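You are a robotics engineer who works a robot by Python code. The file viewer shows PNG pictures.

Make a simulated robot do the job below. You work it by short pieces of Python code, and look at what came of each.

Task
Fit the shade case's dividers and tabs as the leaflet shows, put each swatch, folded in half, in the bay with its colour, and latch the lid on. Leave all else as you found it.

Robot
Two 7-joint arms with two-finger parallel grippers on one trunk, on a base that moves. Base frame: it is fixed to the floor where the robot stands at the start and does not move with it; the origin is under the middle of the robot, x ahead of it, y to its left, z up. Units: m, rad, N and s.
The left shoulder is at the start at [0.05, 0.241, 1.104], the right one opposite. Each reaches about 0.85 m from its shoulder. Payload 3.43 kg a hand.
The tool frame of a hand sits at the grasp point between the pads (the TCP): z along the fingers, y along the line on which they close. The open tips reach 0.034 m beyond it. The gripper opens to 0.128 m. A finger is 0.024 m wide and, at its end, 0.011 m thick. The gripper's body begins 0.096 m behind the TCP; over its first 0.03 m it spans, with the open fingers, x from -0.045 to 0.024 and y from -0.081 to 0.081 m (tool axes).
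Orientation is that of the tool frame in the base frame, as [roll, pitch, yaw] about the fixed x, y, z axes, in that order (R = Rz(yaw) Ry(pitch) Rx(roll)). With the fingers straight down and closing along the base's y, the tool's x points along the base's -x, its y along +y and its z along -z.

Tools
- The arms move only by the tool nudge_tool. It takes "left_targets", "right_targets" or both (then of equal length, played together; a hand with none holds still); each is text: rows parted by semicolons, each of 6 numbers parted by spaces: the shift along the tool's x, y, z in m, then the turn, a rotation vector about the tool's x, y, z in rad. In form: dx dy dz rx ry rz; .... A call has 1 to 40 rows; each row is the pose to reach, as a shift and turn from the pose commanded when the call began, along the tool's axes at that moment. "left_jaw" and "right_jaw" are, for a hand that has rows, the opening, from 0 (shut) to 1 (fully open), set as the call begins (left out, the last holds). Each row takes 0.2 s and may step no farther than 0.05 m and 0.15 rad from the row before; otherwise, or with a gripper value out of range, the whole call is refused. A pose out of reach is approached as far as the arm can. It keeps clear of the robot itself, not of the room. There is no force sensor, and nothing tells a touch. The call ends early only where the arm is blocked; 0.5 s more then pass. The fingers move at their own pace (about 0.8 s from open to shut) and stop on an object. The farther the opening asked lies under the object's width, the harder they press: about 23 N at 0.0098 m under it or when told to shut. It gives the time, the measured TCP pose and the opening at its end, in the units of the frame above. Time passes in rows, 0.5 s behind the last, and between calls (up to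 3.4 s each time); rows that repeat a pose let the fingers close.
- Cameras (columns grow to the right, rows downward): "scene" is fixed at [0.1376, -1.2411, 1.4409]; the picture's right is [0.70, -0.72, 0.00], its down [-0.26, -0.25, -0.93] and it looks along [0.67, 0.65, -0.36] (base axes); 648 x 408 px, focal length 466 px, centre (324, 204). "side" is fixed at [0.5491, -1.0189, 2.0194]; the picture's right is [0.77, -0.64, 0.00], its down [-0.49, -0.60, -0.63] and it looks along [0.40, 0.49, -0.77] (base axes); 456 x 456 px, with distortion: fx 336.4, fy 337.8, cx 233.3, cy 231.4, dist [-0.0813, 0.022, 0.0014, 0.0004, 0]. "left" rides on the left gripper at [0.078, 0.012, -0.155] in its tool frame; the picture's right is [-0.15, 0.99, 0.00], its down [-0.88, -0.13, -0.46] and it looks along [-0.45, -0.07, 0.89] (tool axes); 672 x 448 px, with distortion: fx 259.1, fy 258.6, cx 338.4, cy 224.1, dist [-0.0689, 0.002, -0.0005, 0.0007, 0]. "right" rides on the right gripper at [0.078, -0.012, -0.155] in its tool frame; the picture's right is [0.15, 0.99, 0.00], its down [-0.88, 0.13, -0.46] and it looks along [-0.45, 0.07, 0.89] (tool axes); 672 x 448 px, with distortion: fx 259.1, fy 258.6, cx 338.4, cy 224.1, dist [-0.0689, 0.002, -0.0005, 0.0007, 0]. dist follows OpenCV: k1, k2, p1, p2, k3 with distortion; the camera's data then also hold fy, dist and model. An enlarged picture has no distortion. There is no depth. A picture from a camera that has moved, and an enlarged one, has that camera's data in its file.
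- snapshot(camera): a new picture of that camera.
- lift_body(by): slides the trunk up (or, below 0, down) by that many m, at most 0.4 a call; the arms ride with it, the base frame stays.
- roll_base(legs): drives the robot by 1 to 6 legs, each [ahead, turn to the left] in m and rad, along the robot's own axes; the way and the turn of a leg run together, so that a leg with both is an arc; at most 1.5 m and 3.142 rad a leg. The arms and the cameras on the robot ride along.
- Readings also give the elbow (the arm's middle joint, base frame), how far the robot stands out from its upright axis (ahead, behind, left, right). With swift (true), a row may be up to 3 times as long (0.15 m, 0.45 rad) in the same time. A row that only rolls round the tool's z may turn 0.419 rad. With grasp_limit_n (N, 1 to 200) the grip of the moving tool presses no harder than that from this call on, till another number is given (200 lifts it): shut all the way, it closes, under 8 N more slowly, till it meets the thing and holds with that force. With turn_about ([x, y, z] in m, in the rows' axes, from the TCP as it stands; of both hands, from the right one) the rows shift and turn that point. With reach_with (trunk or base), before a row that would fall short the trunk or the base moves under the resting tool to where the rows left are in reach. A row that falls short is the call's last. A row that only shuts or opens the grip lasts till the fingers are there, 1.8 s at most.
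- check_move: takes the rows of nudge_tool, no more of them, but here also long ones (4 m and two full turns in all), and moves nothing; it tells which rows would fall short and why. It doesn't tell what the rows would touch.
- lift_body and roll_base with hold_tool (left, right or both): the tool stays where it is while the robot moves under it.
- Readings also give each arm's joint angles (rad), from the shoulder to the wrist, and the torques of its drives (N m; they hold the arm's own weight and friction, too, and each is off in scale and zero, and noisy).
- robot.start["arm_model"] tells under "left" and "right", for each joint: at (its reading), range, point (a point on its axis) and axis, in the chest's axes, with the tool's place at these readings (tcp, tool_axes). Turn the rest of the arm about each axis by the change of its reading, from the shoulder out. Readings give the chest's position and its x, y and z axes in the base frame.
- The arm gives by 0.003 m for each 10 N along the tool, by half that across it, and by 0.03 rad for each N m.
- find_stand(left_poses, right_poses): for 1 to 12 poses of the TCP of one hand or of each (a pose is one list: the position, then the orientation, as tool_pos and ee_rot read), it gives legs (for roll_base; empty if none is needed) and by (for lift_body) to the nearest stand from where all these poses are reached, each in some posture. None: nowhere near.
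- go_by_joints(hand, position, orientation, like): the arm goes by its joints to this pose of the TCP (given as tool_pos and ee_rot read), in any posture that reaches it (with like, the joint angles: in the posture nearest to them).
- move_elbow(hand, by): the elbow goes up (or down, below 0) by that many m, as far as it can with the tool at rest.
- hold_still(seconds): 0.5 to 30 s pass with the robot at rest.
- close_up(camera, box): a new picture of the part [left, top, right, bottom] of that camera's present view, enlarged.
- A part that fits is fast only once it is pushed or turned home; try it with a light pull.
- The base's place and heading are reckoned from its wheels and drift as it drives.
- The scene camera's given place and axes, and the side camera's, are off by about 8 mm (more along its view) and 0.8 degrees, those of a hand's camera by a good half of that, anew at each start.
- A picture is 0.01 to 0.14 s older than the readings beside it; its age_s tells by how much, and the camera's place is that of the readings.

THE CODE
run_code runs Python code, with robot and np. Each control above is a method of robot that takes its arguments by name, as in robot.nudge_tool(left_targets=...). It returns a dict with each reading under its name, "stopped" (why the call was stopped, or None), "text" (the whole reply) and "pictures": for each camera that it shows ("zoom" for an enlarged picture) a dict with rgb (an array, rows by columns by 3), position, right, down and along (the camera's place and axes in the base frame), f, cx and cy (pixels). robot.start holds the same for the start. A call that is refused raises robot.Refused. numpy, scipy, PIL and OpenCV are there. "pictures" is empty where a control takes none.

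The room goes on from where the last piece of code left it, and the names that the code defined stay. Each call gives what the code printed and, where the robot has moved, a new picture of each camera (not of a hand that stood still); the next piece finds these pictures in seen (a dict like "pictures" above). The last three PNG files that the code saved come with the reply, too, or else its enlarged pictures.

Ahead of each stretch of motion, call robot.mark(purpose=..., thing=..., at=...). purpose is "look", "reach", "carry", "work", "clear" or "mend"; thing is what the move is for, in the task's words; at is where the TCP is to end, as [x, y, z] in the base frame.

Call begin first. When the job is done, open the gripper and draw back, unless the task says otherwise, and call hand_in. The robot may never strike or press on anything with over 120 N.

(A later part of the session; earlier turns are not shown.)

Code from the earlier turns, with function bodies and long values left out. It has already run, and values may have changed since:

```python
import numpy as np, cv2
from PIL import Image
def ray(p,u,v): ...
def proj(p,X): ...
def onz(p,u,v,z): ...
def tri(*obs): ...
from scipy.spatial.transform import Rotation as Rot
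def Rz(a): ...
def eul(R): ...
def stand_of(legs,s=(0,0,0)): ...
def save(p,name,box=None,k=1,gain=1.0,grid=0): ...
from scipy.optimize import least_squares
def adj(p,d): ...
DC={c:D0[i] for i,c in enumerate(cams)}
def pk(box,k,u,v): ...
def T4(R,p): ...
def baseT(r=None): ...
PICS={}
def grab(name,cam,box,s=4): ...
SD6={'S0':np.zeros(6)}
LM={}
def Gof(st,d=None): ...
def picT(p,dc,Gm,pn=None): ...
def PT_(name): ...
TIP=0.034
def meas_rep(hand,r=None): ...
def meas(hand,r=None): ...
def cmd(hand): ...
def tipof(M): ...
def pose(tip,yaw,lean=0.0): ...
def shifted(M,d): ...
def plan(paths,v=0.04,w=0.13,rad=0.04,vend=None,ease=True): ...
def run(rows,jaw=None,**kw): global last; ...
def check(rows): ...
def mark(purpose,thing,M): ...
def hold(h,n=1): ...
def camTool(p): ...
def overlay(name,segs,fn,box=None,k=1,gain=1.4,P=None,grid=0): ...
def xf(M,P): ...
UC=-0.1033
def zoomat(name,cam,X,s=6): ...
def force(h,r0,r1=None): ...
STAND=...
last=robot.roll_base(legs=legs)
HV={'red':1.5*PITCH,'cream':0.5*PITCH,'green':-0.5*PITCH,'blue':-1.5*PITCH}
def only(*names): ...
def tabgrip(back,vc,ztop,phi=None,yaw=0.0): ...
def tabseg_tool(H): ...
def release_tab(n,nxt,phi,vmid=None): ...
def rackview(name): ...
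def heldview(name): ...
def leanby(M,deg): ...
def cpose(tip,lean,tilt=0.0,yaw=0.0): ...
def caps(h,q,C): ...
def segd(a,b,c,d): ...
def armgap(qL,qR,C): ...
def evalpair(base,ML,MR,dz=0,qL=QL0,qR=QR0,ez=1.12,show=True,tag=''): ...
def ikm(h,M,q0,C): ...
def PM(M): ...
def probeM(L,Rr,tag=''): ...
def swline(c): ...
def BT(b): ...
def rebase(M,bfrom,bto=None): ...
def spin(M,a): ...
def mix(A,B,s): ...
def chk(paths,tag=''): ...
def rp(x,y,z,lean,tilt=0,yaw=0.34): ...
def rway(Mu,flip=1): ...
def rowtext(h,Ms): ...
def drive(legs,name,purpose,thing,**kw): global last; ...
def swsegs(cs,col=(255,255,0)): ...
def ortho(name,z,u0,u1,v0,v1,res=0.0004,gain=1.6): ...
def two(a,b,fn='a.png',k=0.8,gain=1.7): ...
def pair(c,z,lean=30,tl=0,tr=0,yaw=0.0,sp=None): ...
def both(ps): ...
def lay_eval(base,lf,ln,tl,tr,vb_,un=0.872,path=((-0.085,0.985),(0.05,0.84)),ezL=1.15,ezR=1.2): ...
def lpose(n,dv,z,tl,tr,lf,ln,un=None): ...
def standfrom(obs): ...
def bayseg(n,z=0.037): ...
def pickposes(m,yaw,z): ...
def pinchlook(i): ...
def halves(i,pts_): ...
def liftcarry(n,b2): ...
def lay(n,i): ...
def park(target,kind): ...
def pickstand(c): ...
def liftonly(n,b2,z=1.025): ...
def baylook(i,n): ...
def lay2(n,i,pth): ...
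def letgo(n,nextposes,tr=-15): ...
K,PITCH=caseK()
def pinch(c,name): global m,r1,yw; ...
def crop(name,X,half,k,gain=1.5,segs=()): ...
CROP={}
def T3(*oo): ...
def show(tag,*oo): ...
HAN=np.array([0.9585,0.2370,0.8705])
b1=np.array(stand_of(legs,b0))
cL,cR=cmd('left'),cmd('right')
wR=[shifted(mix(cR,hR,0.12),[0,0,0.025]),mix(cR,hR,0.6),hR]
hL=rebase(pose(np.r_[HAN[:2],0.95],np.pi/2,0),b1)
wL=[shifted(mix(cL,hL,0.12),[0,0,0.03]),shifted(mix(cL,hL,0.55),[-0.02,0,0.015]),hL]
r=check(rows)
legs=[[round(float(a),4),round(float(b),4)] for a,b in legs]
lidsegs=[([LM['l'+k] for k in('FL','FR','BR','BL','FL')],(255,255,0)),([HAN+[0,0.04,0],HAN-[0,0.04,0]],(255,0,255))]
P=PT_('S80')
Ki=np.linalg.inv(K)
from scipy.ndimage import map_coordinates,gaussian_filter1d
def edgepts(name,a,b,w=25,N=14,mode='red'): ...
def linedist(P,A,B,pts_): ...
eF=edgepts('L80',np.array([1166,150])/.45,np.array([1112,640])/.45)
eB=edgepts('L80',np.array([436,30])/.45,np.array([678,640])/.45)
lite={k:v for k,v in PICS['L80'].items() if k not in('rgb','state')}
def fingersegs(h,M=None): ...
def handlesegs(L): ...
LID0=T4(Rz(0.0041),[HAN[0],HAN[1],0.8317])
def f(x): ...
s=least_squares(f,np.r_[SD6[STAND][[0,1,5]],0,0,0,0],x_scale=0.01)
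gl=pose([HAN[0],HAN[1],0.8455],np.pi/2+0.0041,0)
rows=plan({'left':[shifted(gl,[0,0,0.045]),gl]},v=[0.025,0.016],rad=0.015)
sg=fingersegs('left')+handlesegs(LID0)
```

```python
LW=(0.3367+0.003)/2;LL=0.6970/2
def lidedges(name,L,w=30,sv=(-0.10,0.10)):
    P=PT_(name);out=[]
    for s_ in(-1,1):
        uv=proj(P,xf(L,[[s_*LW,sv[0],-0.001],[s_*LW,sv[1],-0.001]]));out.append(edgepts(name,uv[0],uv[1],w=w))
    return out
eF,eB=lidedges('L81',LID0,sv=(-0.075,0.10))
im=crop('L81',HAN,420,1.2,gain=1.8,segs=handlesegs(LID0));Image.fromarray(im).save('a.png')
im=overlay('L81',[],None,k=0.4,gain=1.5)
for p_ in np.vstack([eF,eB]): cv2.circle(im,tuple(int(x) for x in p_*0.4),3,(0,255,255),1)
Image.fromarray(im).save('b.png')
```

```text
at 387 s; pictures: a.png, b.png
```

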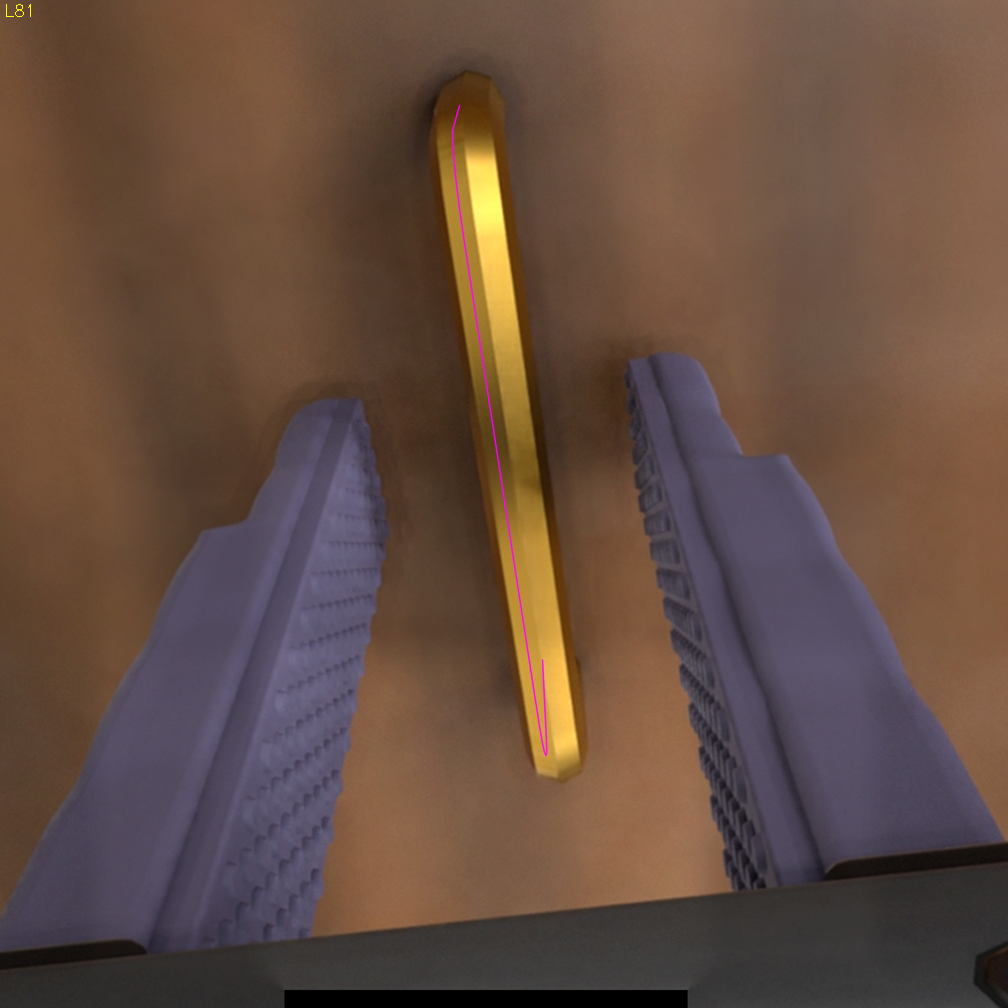

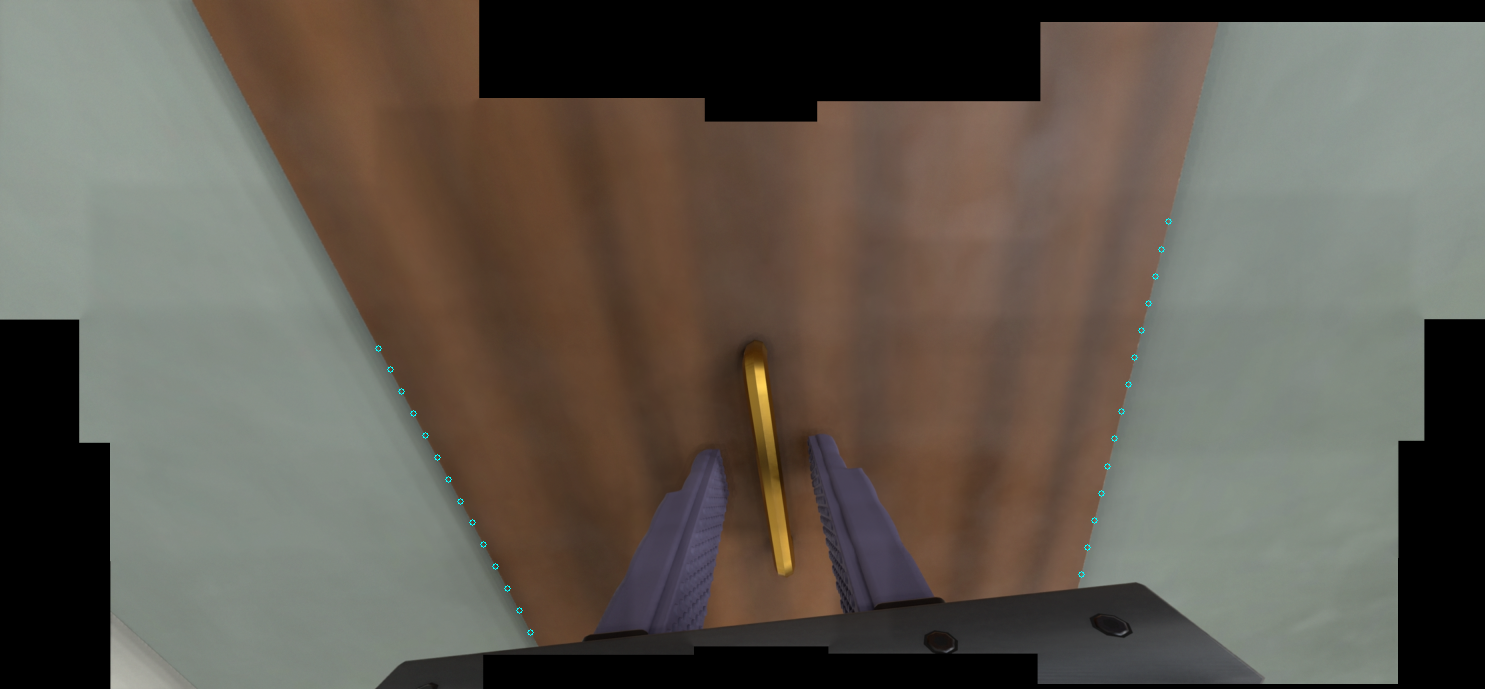

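```python
def toolpose_of(name):
    return meas(PICS[name]['cam'],PICS[name]['state'])
def fitlid(name,foot,far,H0,sv=(-0.16,0.10),prior=(.003,.003,.003,.02,.02,.02)):
    """lid frame in the tool frame; foot, far: pixels of the handle's two ends"""
    q=adj(camTool(PICS[name]),DC['left']);E=[]
    for s_ in(-1,1):
        uv=proj(q,xf(H0,[[s_*LW,sv[0],-0.001],[s_*LW,sv[1],-0.001]]));E.append(edgepts(name,uv[0],uv[1],w=35))
    def f(x):
        H=H0@T4(np.eye(3),[0,0,0.039])@T4(Rot.from_rotvec(x[3:]).as_matrix(),x[:3])@T4(np.eye(3),[0,0,-0.039]);f.H=H
        r=[linedist(q,*xf(H,[[s_*LW,-0.3,-0.001],[s_*LW,0.3,-0.001]]),e_)/0.5 for s_,e_ in zip((-1,1),E)]
        hp=proj(q,xf(H,[[0,-0.0545,0],[0,0.0529,0.034]]))-np.array([foot,far])
        return np.r_[r[0],r[1],hp.ravel()/2.5,x/prior]
    s=least_squares(f,np.zeros(6),x_scale=0.001,loss='soft_l1');f(s.x);print('lid',np.round(1000*s.x,1),'res',np.round(s.fun[:-6],1));return f.H
H0=np.linalg.inv(meas('left'))@LID0
HL=fitlid('L81',pk(*CROP['L81'],470,73),pk(*CROP['L81'],562,780),H0)
hb=xf(HL,[0,0,0.0388])[0];print('bar in tool',np.round(1000*hb,1),np.round(HL,4))
dlt=cmd('left')[:3,:3]@np.array([hb[0],hb[1],0]);print(dlt)
g2=shifted(cmd('left'),dlt);r1=last
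mark('reach','lid',g2);run({'left':[g2]*5},jaw=0.0);print(force('left',r1))
mark('carry','lid',shifted(g2,[0,0,0.095]))
run({'left':[shifted(g2,[0,0,z]) for z in(0.003,0.008,0.014,0.019,0.022)]});print('weight',force('left',r1))
grab('L82','left',[0,0,672,310],4);im=crop('L82',HAN+[0,0,0.015],420,1.0,gain=1.8);Image.fromarray(im).save('a.png')
grab('C82','scene',[60,130,270,240],6);save(PICS['C82'],'b.png',gain=1.4)
```

```text
lid [-1.  -0.1  0.2 -3.2 -1.4 -0. ] res [-18.2 -19.5 -21.    1.3   1.    1.    0.7   0.6   0.5   0.1   0.3  -0.4  -0.5  -1.   -0.1   0.1   0.   -0.1   0.1   0.   -0.1  -0.1   0.1  -0.    0.2   0.1
  -0.   -0.1  -0.7  -0.8   0.6   3.1]
bar in tool [0.6 2.3 8.4] [[ 0.0004 -1.     -0.0022  0.0007]
 [-1.     -0.0004 -0.0012  0.0023]
 [ 0.0012  0.0022 -1.      0.0472]
 [ 0.      0.      0.      1.    ]]
[-0.0023 -0.0006  0.    ]
rows 5 t 388.0 stopped None ["left joints allow a turn about the tool's z of: [2.269, -3.665]"]
left tip [0.9571 0.2379 0.8456] err [0.7087 1.5279 0.1   ] rot [-0.9803 -4.5969  0.3732] gap 0.0099 
   q [1.293, 2.063, -1.456, 1.33, -1.415, 1.475, -0.721] elbow [0.7405 0.4448 1.1408] 
   tq [-2.89, 3.27, 5.42, -1.99, -0.07, -0.32, -0.03]
[ 0.5 -0.5 -0.9]
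rows 5 t 389.3 stopped None ["left joints allow a turn about the tool's z of: [2.269, -3.665]"]
left tip [0.9572 0.2356 0.8665] err [ 0.893 -0.745 -1.   ] rot [ 0.0098 -2.5926 -0.6291] gap 0.0099 
   q [1.269, 2.063, -1.379, 1.319, -1.417, 1.532, -0.721] elbow [0.7416 0.4501 1.1435] 
   tq [-2.14, 5.01, 7.73, -2.38, 0.03, -0.29, -0.05]
weight [ 0.2 -0.3  7.8]
L82 (1723, 3713, 3)
C82 (660, 1260, 3)
at 389 s; pictures: scene, left, side, a.png, b.png
```

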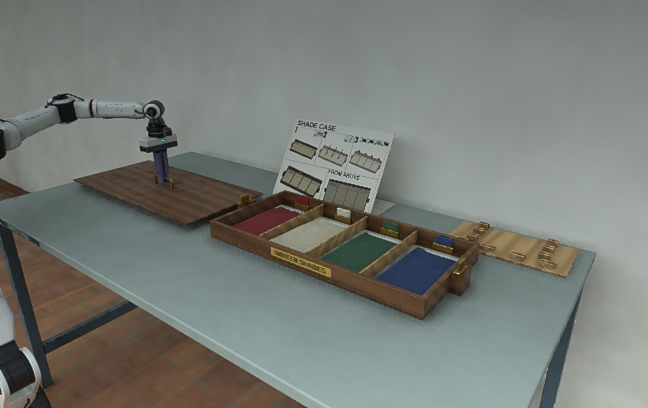

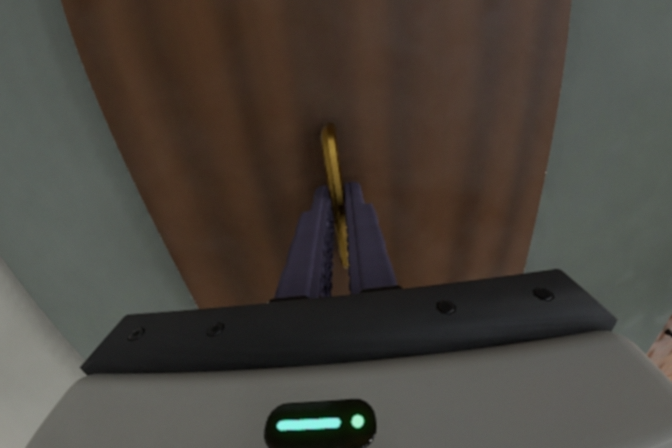

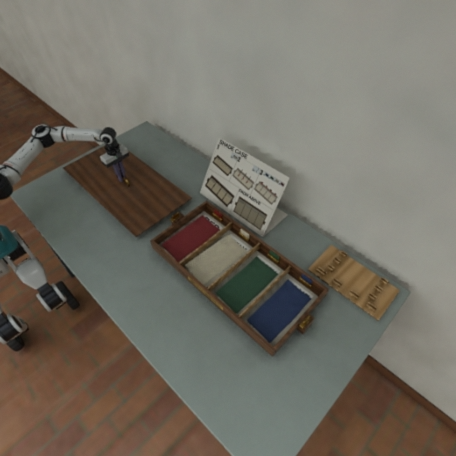

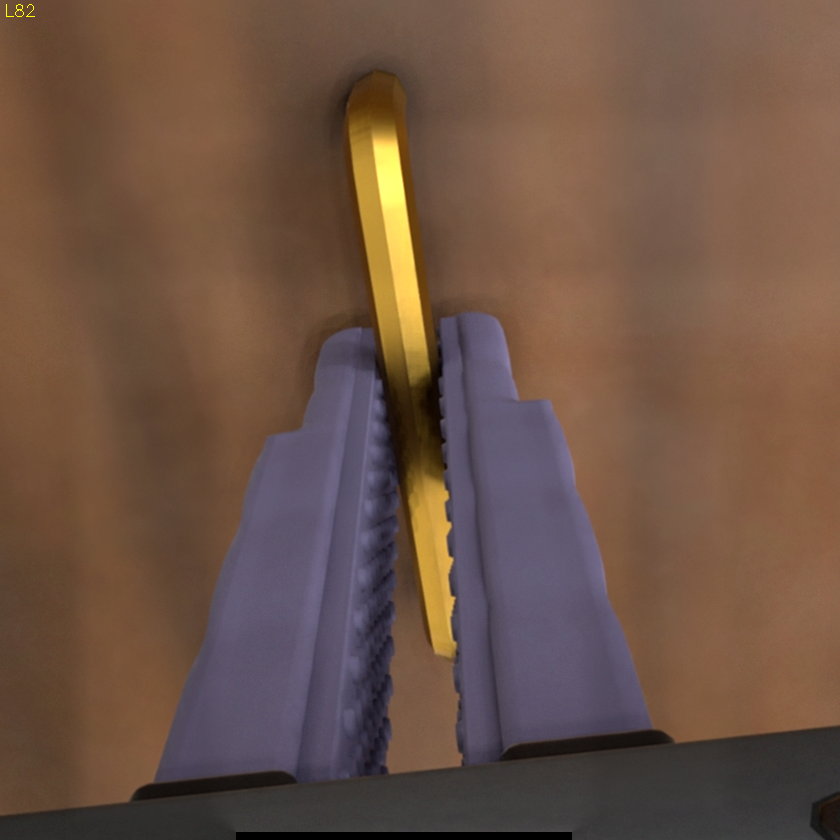

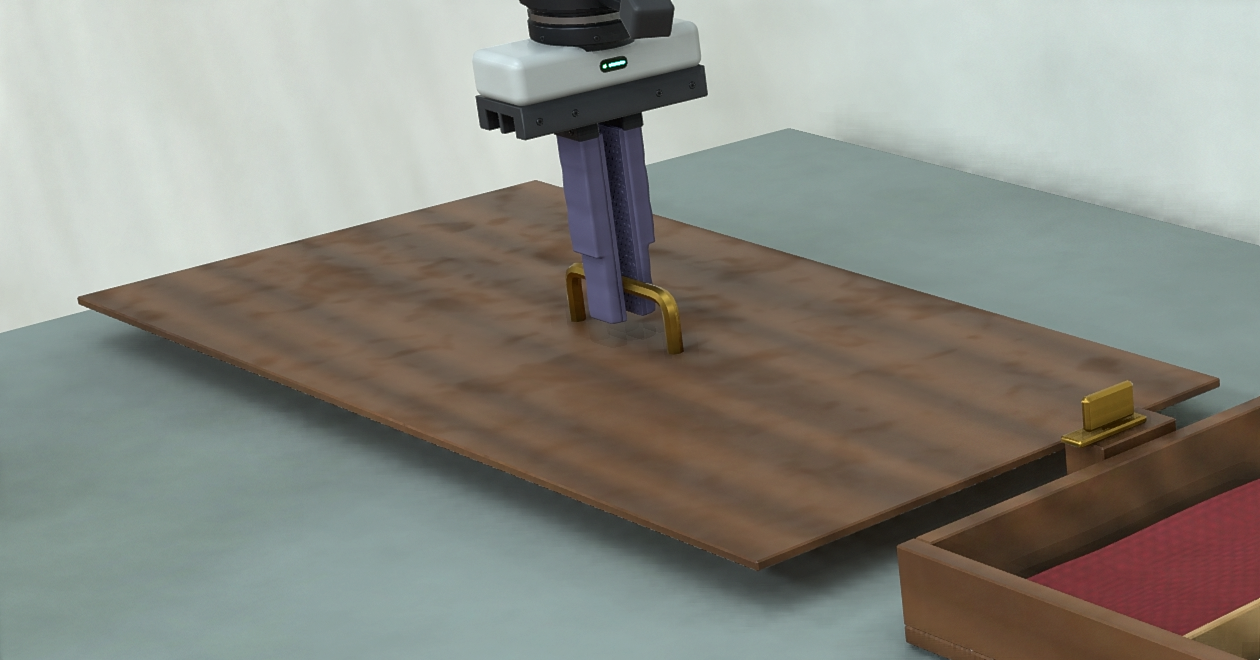

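```python
c0=cmd('left');top=shifted(g2,[-0.035,-0.12,0.107])
rows=plan({'left':[shifted(g2,[-0.012,0,0.103]),top]},v=[0.018,0.02],rad=0.02);r=check(rows);assert 'every row' in r['text']
b0=baseT();legs=[[0.325,0.115],[0.325,-0.115+(-np.pi/2-b0[2])]];b2=np.array(stand_of(legs,b0));print(b2,tipof(BT(b2)@np.linalg.inv(BT(b0))@top))
for fr in np.linspace(0,1,7):
    lg=[[min(fr*2,1)*legs[0][0]+1e-9,min(fr*2,1)*legs[0][1]],[max(fr*2-1,0)*legs[1][0]+1e-9,max(fr*2-1,0)*legs[1][1]]]
    L=BT(stand_of(lg,b0))@np.linalg.inv(BT(b0))@top@HL;print(np.round(xf(L,[[LW,-LL,-0.012],[LW,LL,-0.012]]),3).tolist())
print(LM['pB'],LM['pTL'],LM['pTR'])
mark('carry','lid',top);run(rows)
grab('C83','scene',[60,110,300,240],6);save(PICS['C83'],'b.png',gain=1.4)
```

```text
13 rows: every row is in reach
[ 0.25   -0.2697 -1.5708] [ 0.9571 -0.5278  0.9525]
[[1.09, -0.232, 0.928], [1.087, 0.465, 0.926]]
[[1.114, -0.307, 0.928], [1.085, 0.39, 0.926]]
[[1.141, -0.38, 0.928], [1.085, 0.315, 0.926]]
[[1.171, -0.452, 0.928], [1.088, 0.24, 0.926]]
[[1.162, -0.594, 0.928], [1.104, 0.101, 0.926]]
[[1.147, -0.735, 0.928], [1.115, -0.039, 0.926]]
[[1.128, -0.875, 0.928], [1.121, -0.178, 0.926]]
[ 1.3944 -0.5089  0.8236] [ 1.3467 -0.0912  1.0854] [ 1.3524 -0.5109  1.0855]
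rows 13 t 393.1 stopped None ["left joints allow a turn about the tool's z of: [2.443, -3.491]"]
left tip [0.9226 0.1176 0.952 ] err [ 1.3477  1.199  -0.5   ] rot [-0.9924 -1.5974  1.3717] gap 0.0099 
   q [1.107, 1.768, -0.831, 1.23, -1.583, 1.866, -0.496] elbow [0.766  0.3593 1.1362] 
   tq [2.7, 7.57, 7.51, -0.87, -0.01, -0.22, -0.05]
C83 (780, 1440, 3)
at 393 s; pictures: scene, left, side, b.png
```

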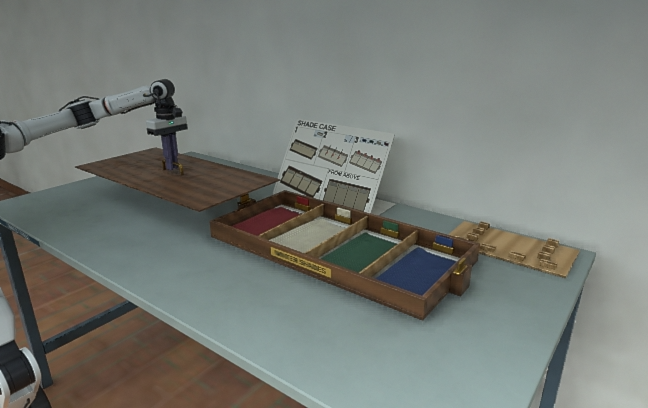

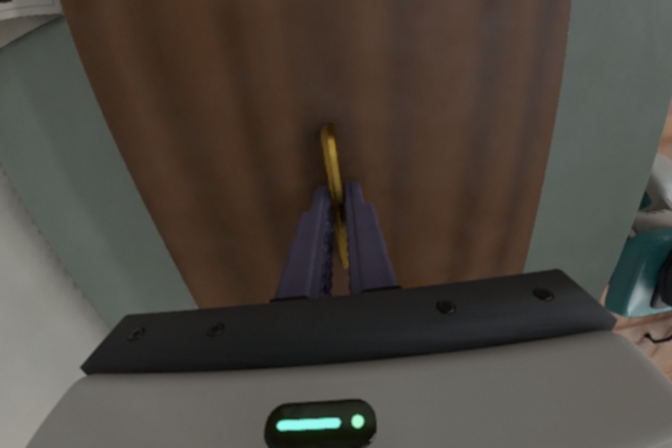

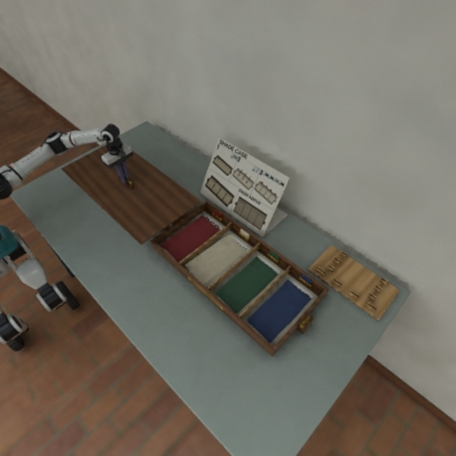

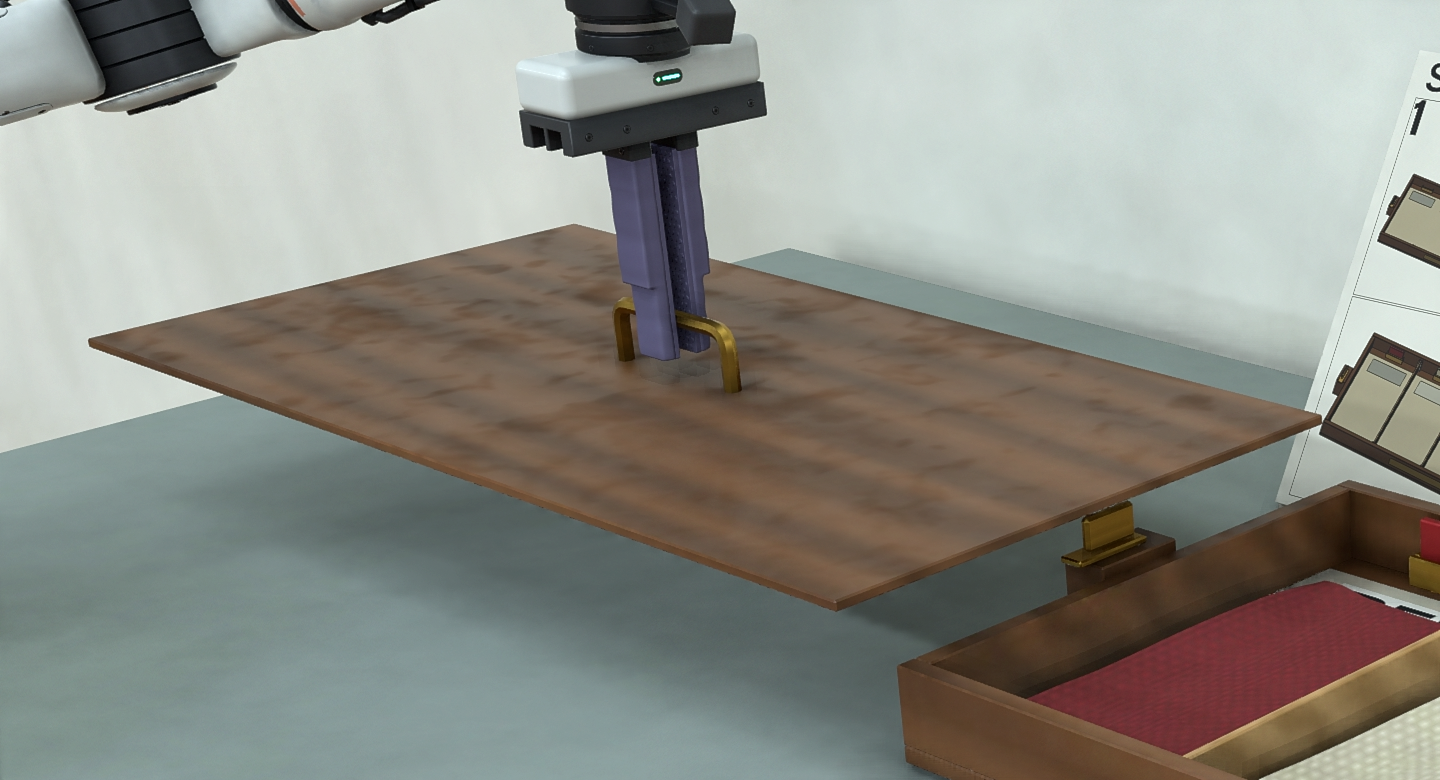

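```python
legs=[[round(float(a)+0.005,4),round(float(b),4)] for a,b in legs]
drive(legs,'D1','carry','lid')
def fixedpics(i):
    grab('C%d'%i,'scene',[170,130,510,330],6);PICS['C%d'%i]['stand']='S0'
    grab('S%d'%i,'side',[125,175,350,365],6);PICS['S%d'%i]['stand']='S0'
def lidcorners(L,z=-0.001): return xf(L,[[-LW,LL,z],[-LW,-LL,z],[LW,-LL,z],[LW,LL,z]])
fixedpics(84)
Ln=meas('left')@HL;sg=[([X],(0,255,255)) for X in lidcorners(Ln)]
overlay('C84',sg,'a.png',k=0.8,gain=1.4);overlay('S84',sg,'b.png',k=1,gain=1.4)
```

```text
t 397.3 None []
aimed [ 0.25  -0.28  -1.571] odometry [ 0.254 -0.276 -1.557]
left tip [ 0.9655 -0.5216  0.9511] err [0. 0. 0.] rot [0. 0. 0.] gap 0.0099 
   q [1.107, 1.768, -0.831, 1.23, -1.585, 1.868, -0.496] elbow [ 0.8064 -0.2839  1.138 ] 
   tq [2.53, 7.5, 7.76, -0.71, -0.08, -0.16, -0.04]
right tip [ 0.1106 -0.7095  0.9803] err [0. 0. 0.] rot [0. 0. 0.] gap 0.0162 
   q [1.883, 0.78, -1.449, 2.049, -1.442, 1.648, -2.056] elbow [-0.1842 -0.5549  1.1795] 
   tq [11.3, -0.03, 4.8, -2.12, -0.11, 0.02, -0.06]
C84 (1200, 2040, 3)
S84 (1158, 1377, 3)
at 397 s; pictures: scene, right, left, side, a.png, b.png
```

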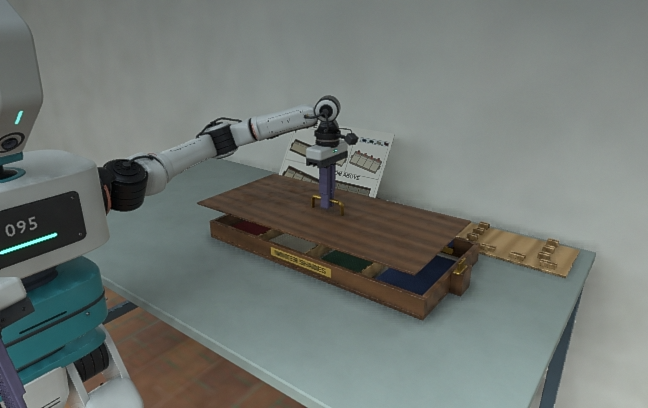

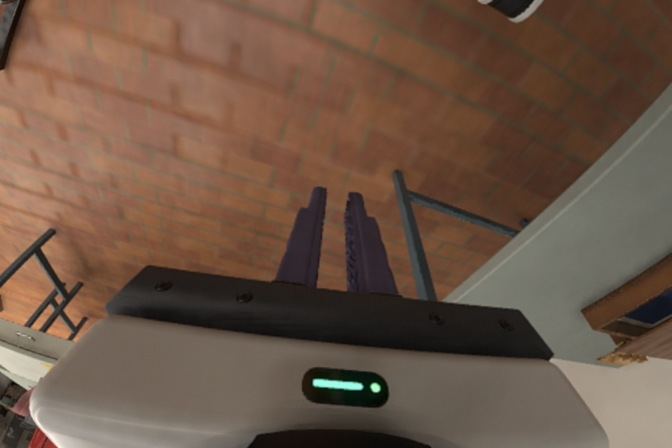

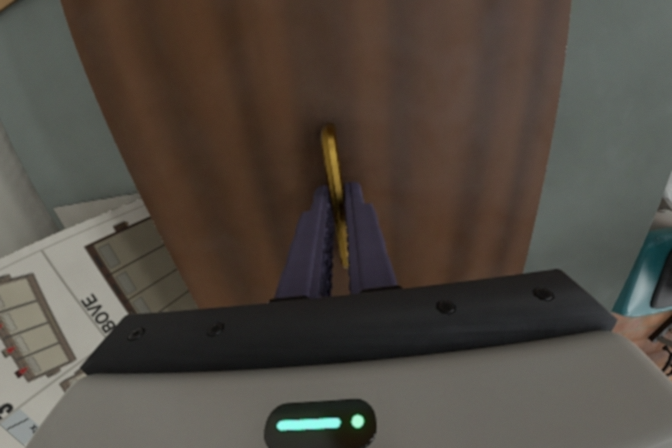

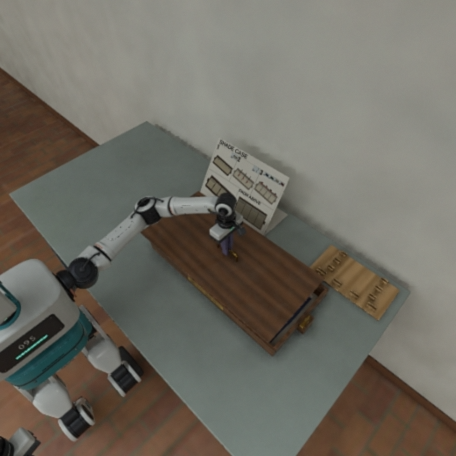

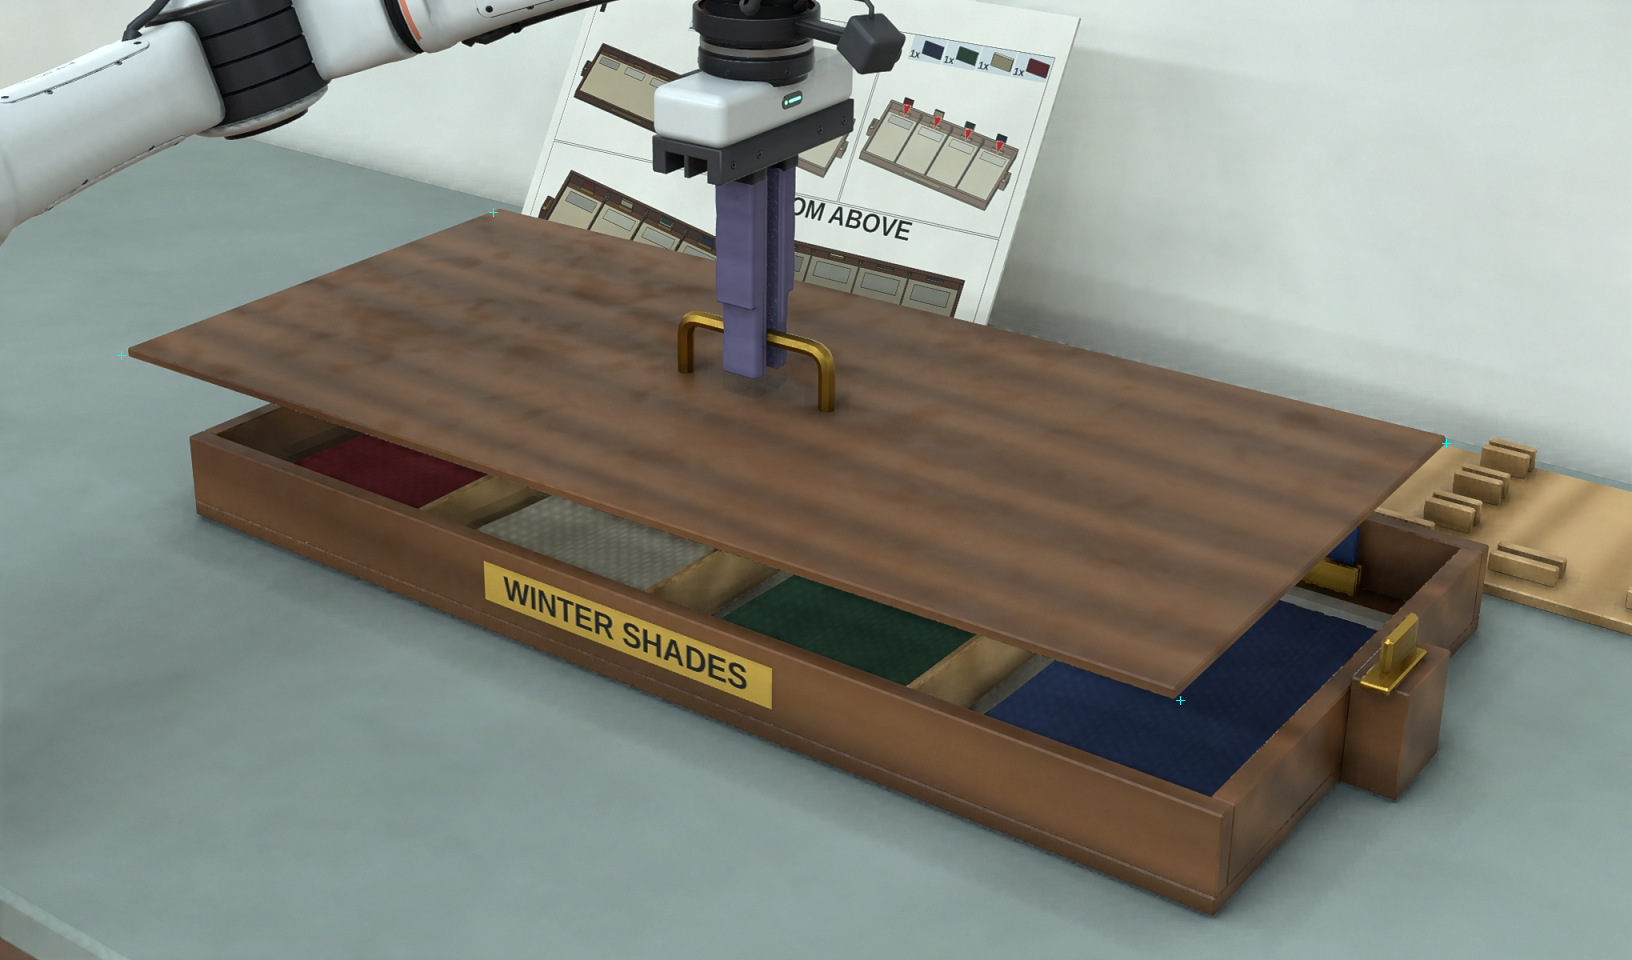

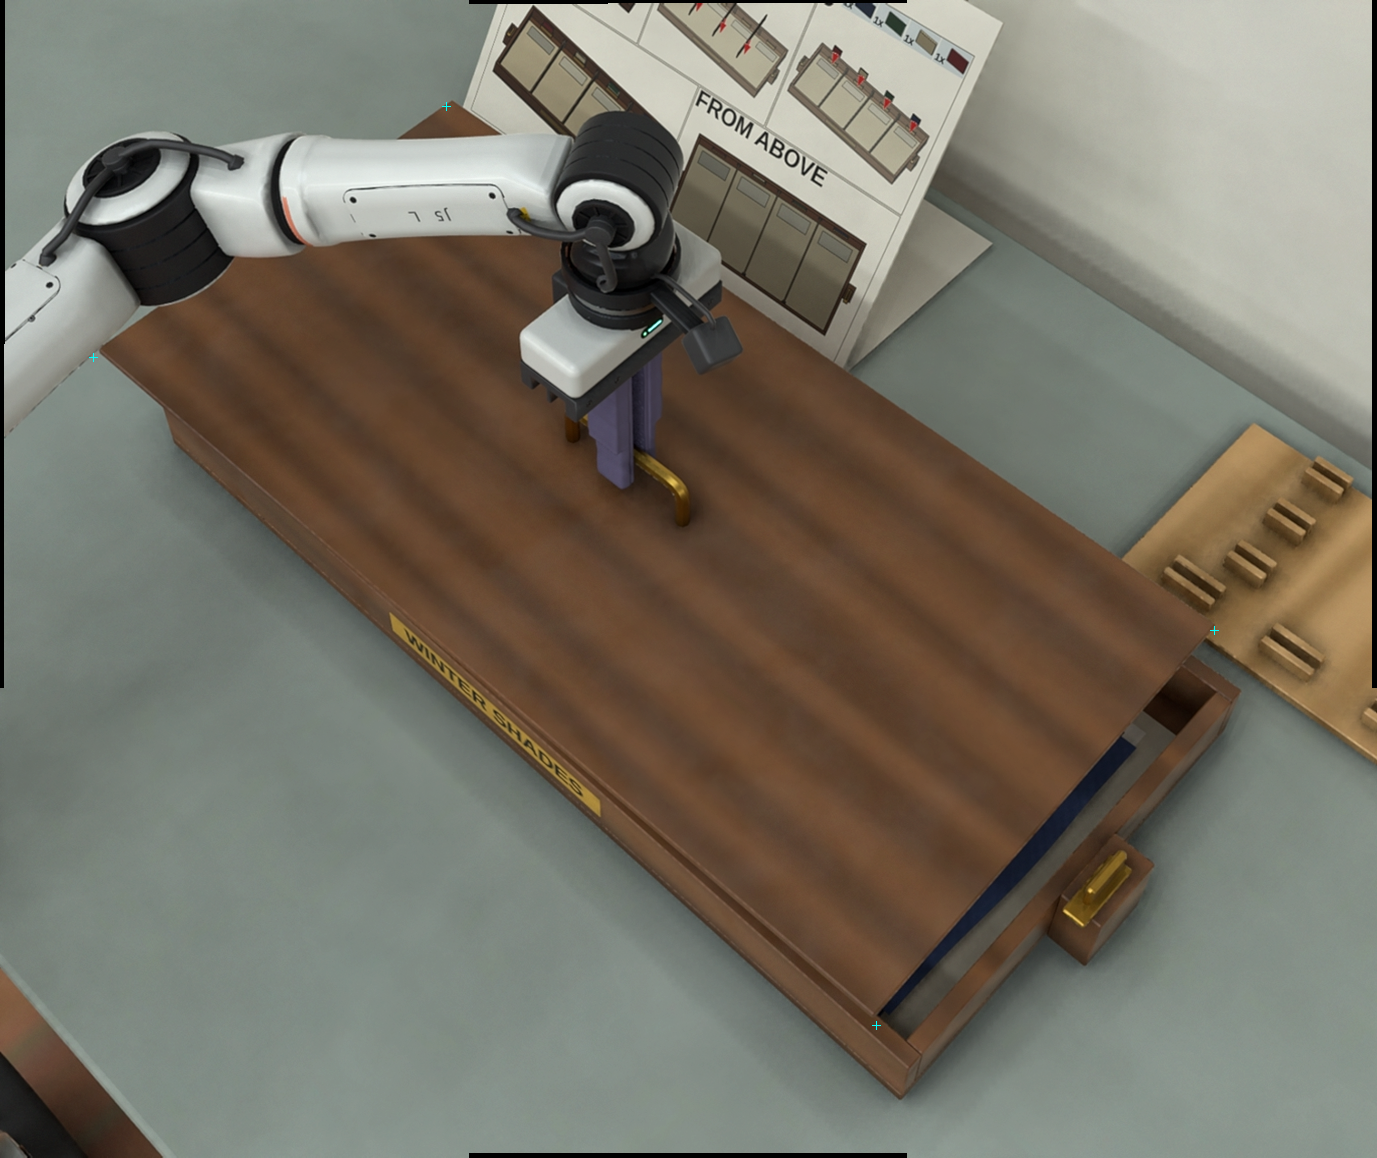

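```python
def cornersheet(i,Xs,fn='a.png',half=30,k=6,gain=1.6):
    rowsim=[];boxes={}
    for nm in('C%d'%i,'S%d'%i):
        ims=[]
        for j,X in enumerate(Xs):
            im=crop(nm,X,half,k,gain=gain,segs=[([X],(0,255,255))]);boxes[nm,j]=CROP[nm];ims.append(im)
        rowsim.append(np.hstack(ims))
    Image.fromarray(np.vstack(rowsim)).save(fn);return boxes
BX=cornersheet(84,lidcorners(Ln))
CASE=K@T4(np.eye(3),[UC,-0.00065,0.043])
BX2=cornersheet(84,xf(CASE,[[-0.1688,0.3488,0],[-0.1688,-0.3488,0],[0.1688,-0.3488,0]]),'b.png')
```

```text
at 397 s; pictures: a.png, b.png
```

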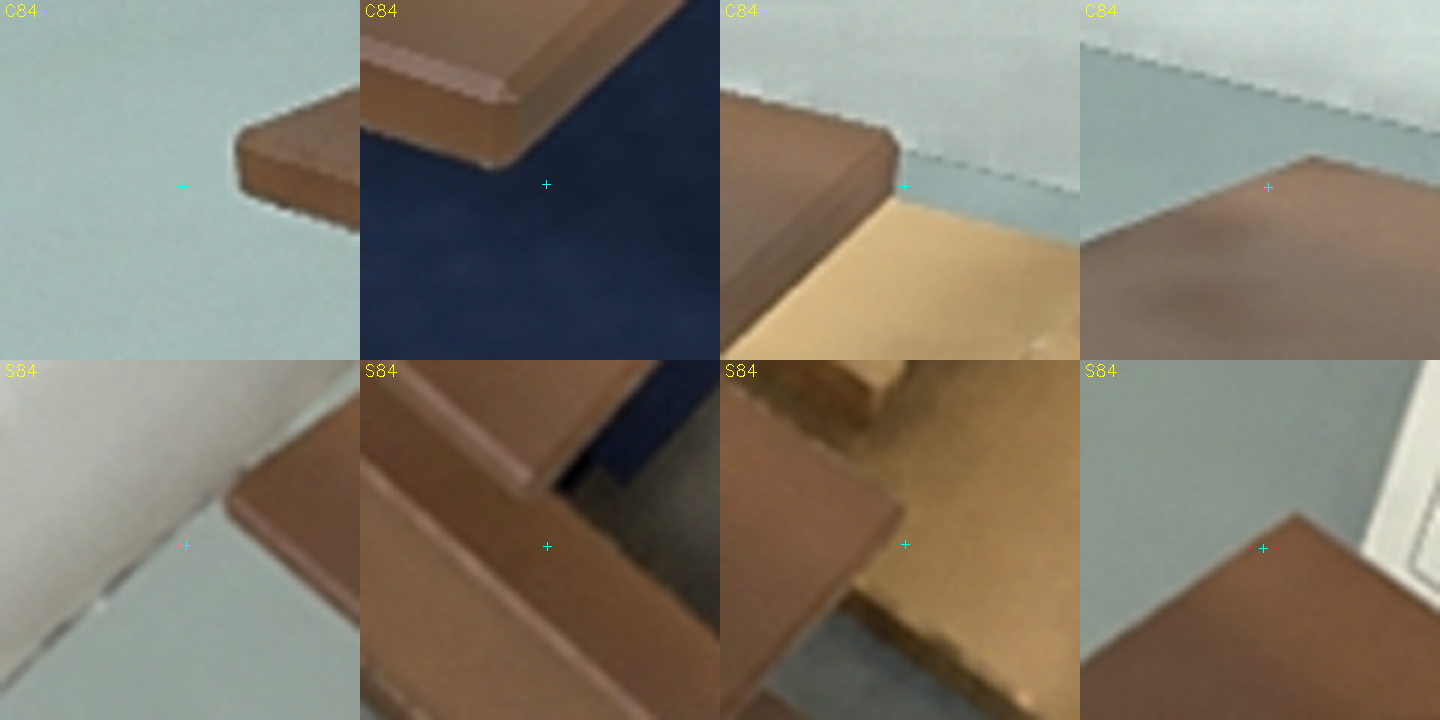

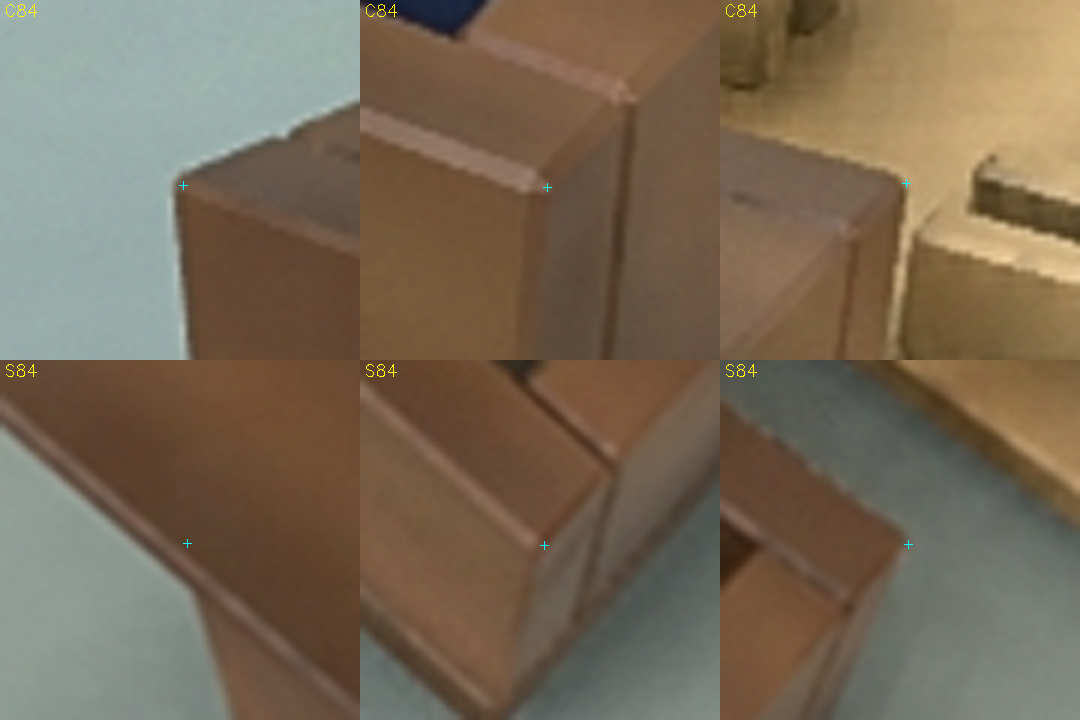

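```python
Ci=np.linalg.inv(CASE)
def sheet_tri(i,BX,cp,sp):
    out=[]
    for j,(a,b) in enumerate(zip(cp,sp)):
        if a is None or b is None: out.append(None);continue
        X,e=tri((PT_('C%d'%i),*pk(*BX['C%d'%i,j],*a)),(PT_('S%d'%i),*pk(*BX['S%d'%i,j],*b)));out.append(X);print(j,np.round(1000*xf(Ci,X)[0],1),e)
    return out
sheet_tri(84,BX2,[None,(177,182),(182,180)],[None,(177,183),(183,180)])
X=np.array(sheet_tri(84,BX,[(237,138),(147,93),(177,138),(235,155)],[(228,140),(173,125),(183,147),(216,153)]))
def lidpose(X):
    c=X.mean(0);ev=(X[0]+X[3]-X[1]-X[2]);eu=(X[2]+X[3]-X[0]-X[1]);print('size',np.linalg.norm(ev)/2,np.linalg.norm(eu)/2)
    ev/=np.linalg.norm(ev);ez=np.cross(eu,ev);ez/=np.linalg.norm(ez);eu=np.cross(ev,ez)
    L=T4(np.c_[eu,ev,ez],c+0.0005*ez);D_=Ci@L;print('lid in case: mm',np.round(1000*D_[:3,3],1),'mrad',np.round(1000*eul(D_[:3,:3]),1));return L
Lm=lidpose(X)
print('by the arm',np.round(1000*(Ci@Ln)[:3,3],1),np.round(1000*eul((Ci@Ln)[:3,:3]),1))
grab('L84','left',[0,0,672,310],4);im=crop('L84',xf(Ln,[0,0,0.039])[0],420,1.0,gain=1.8);Image.fromarray(im).save('a.png')
```

```text
1 [-169.3 -348.3    0.4] [0.0, 0.0]
2 [ 168.7 -348.3    0.2] [0.0002, 0.0002]
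0 [-193.8  367.4   62.6] [0.0003, 0.0003]
1 [-181.8 -326.2   64. ] [0.0, 0.0]
2 [ 157.6 -320.1   63.2] [0.0003, 0.0003]
3 [145.5 374.9  62.6] [0.0003, 0.0003]
size 0.6944388995323932 0.33941282854704086
lid in case: mm [-18.1  24.   63.6] mrad [-1.4  1.3 17.4]
by the arm [-22.4  22.3  61.6] [ 0.8 -0.4 23.8]
L84 (1723, 3713, 3)
at 397 s; pictures: a.png
```

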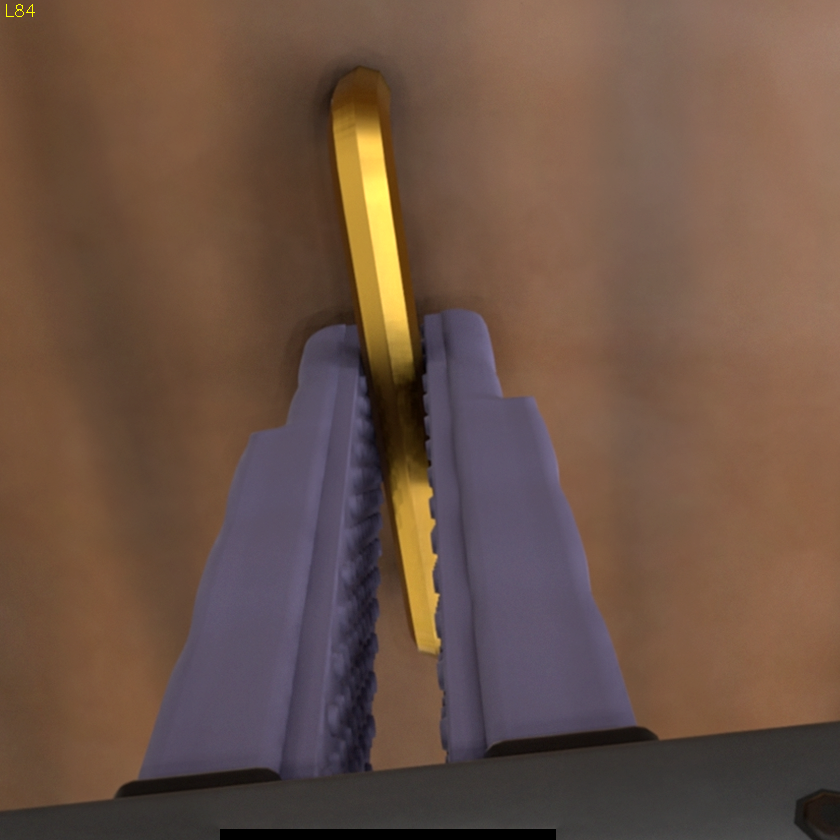

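```python
# the lid as seen also fixes the stand
HL=HL.copy();HL[1,3]=0.0
Ln=meas('left')@HL;dy=eul(Lm[:3,:3])[2]-eul(Ln[:3,:3])[2]
def f(x):
    Gx=Gof(STAND,np.r_[x[:2],0,0,0,x[2]]);L=Gx@meas_rep('left')@HL;return np.r_[(L[:2,3]-Lm[:2,3])*1000,(eul(L[:3,:3])[2]-eul(Lm[:3,:3])[2])*500]
s=least_squares(f,SD6[STAND][[0,1,5]],x_scale=0.01);SD6[STAND]=np.r_[s.x[:2],0,0,0,s.x[2]];G=Gof(STAND);print(baseT())
HLm=np.linalg.inv(meas('left'))@Lm
def lidcmd(z,du=0,dv=0,yaw=0): return CASE@T4(Rz(yaw),[du,dv,z])@np.linalg.inv(HLm)
way=[lidcmd(0.058),lidcmd(0.020)];rows=plan({'left':way},v=[0.012,0.012],rad=0.008);r=check(rows);assert 'every row' in r['text']
mark('carry','lid',lidcmd(0.006));run(rows)
run(hold('left')) if False else None
fixedpics(85);Ln=meas('left')@HLm;print('by the arm',np.round(1000*(Ci@Ln)[:3,3],1),np.round(1000*eul((Ci@Ln)[:3,:3]),1))
LW=0.1697;LL=0.3472
BX=cornersheet(85,lidcorners(Ln,-0.0005))
```

```text
[ 0.2578 -0.27   -1.5637]
8 rows: every row is in reach
rows 8 t 399.3 stopped None ["left joints allow a turn about the tool's z of: [2.443, -3.491]"]
left tip [ 0.9851 -0.5437  0.9086] err [-0.5952  0.1819  1.0952] rot [-2.3883 -1.7137  1.3749] gap 0.0099 
   q [1.028, 1.686, -0.855, 1.114, -1.6, 1.752, -0.559] elbow [ 0.8085 -0.3052  1.1238] 
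   tq [4.05, 9.01, 7.09, -0.99, -0.02, -0.27, 0.01]
C85 (1200, 2040, 3)
S85 (1158, 1377, 3)
by the arm [-0.5  0.1 21.1] [-2.4 -1.7  1.4]
at 399 s; pictures: scene, left, side, a.png
```

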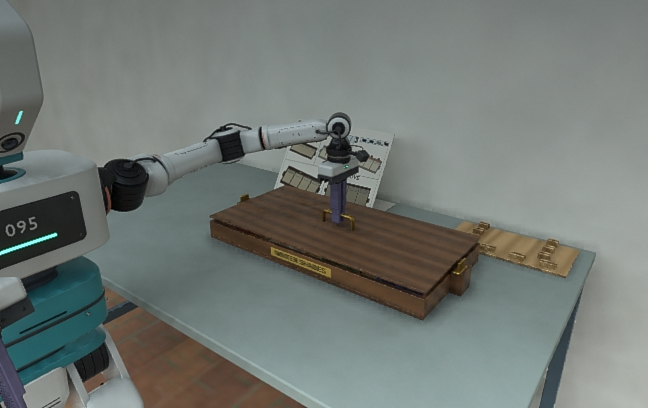

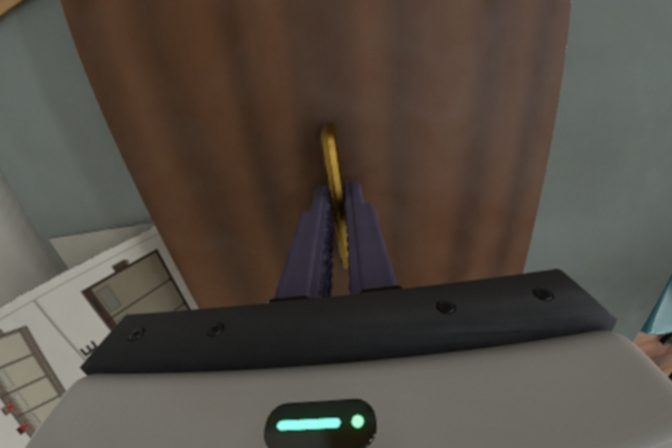

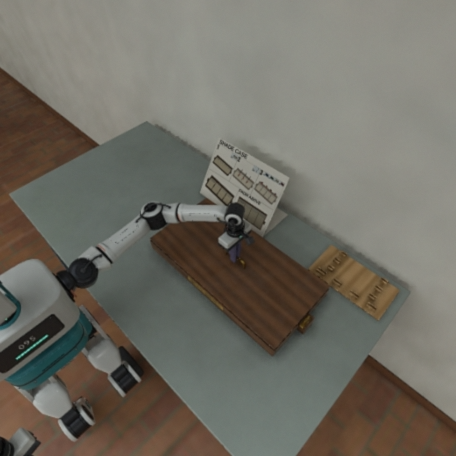

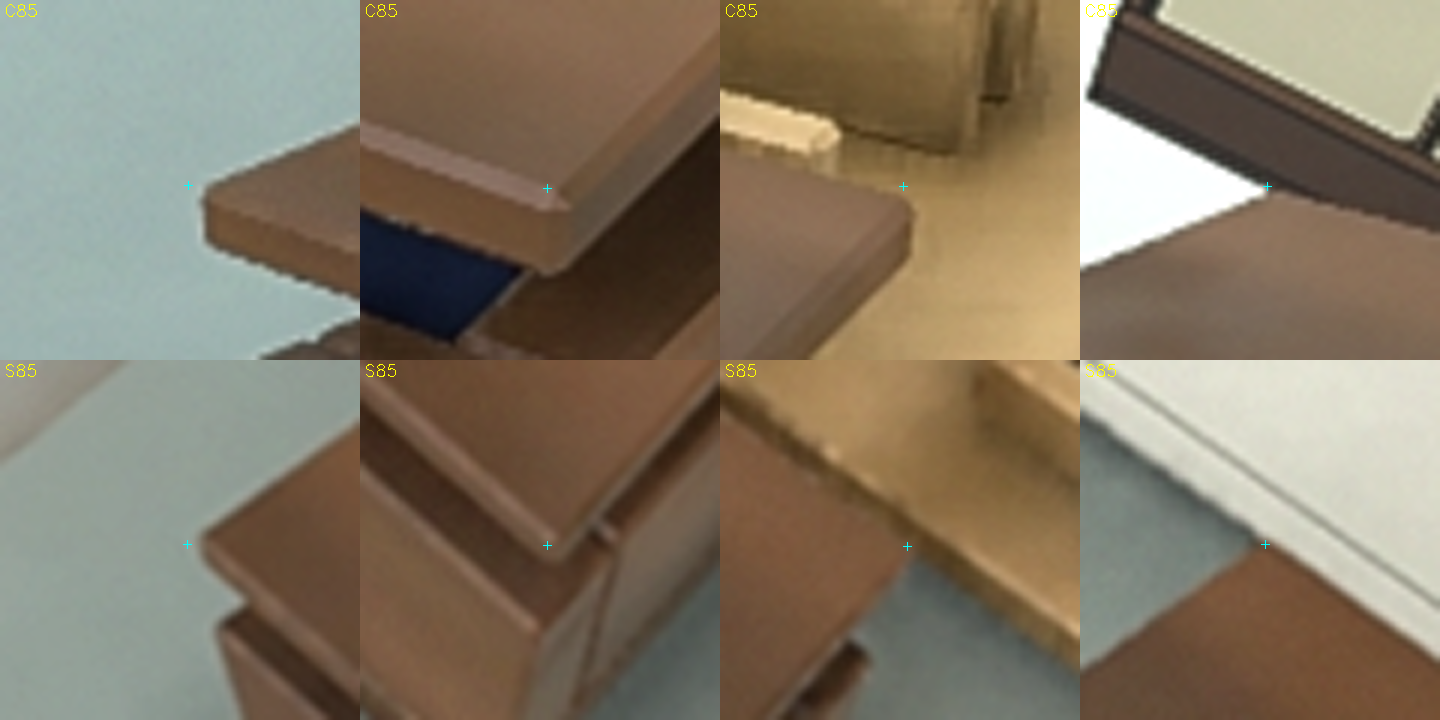

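```python
X=np.array(sheet_tri(85,BX,[(204,195),(200,200),(192,205),(195,192)],[(202,183),(195,187),(190,191),(183,180)]))
Lm=lidpose(X)
a_=crop('C85',xf(CASE,[-0.01,-0.352,0.01])[0],110,2.7);b_=crop('S85',xf(CASE,[-0.01,-0.352,0.01])[0],110,2.7);c_=crop('C85',xf(CASE,[-0.01,0.352,0.01])[0],110,2.7)
Image.fromarray(np.hstack([a_,b_,c_])).save('a.png')
```

```text
0 [-168.9  347.2   17.9] [0.0001, 0.0001]
1 [-169.  -347.9   20.1] [0.0001, 0.0001]
2 [ 170.6 -347.3   19.9] [0.0002, 0.0002]
3 [169.9 348.3  19.1] [0.0006, 0.0006]
size 0.6953555014031649 0.3391918874636785
lid in case: mm [ 0.6  0.1 19.8] mrad [-2.2 -1.5  0.4]
at 399 s; pictures: a.png
```

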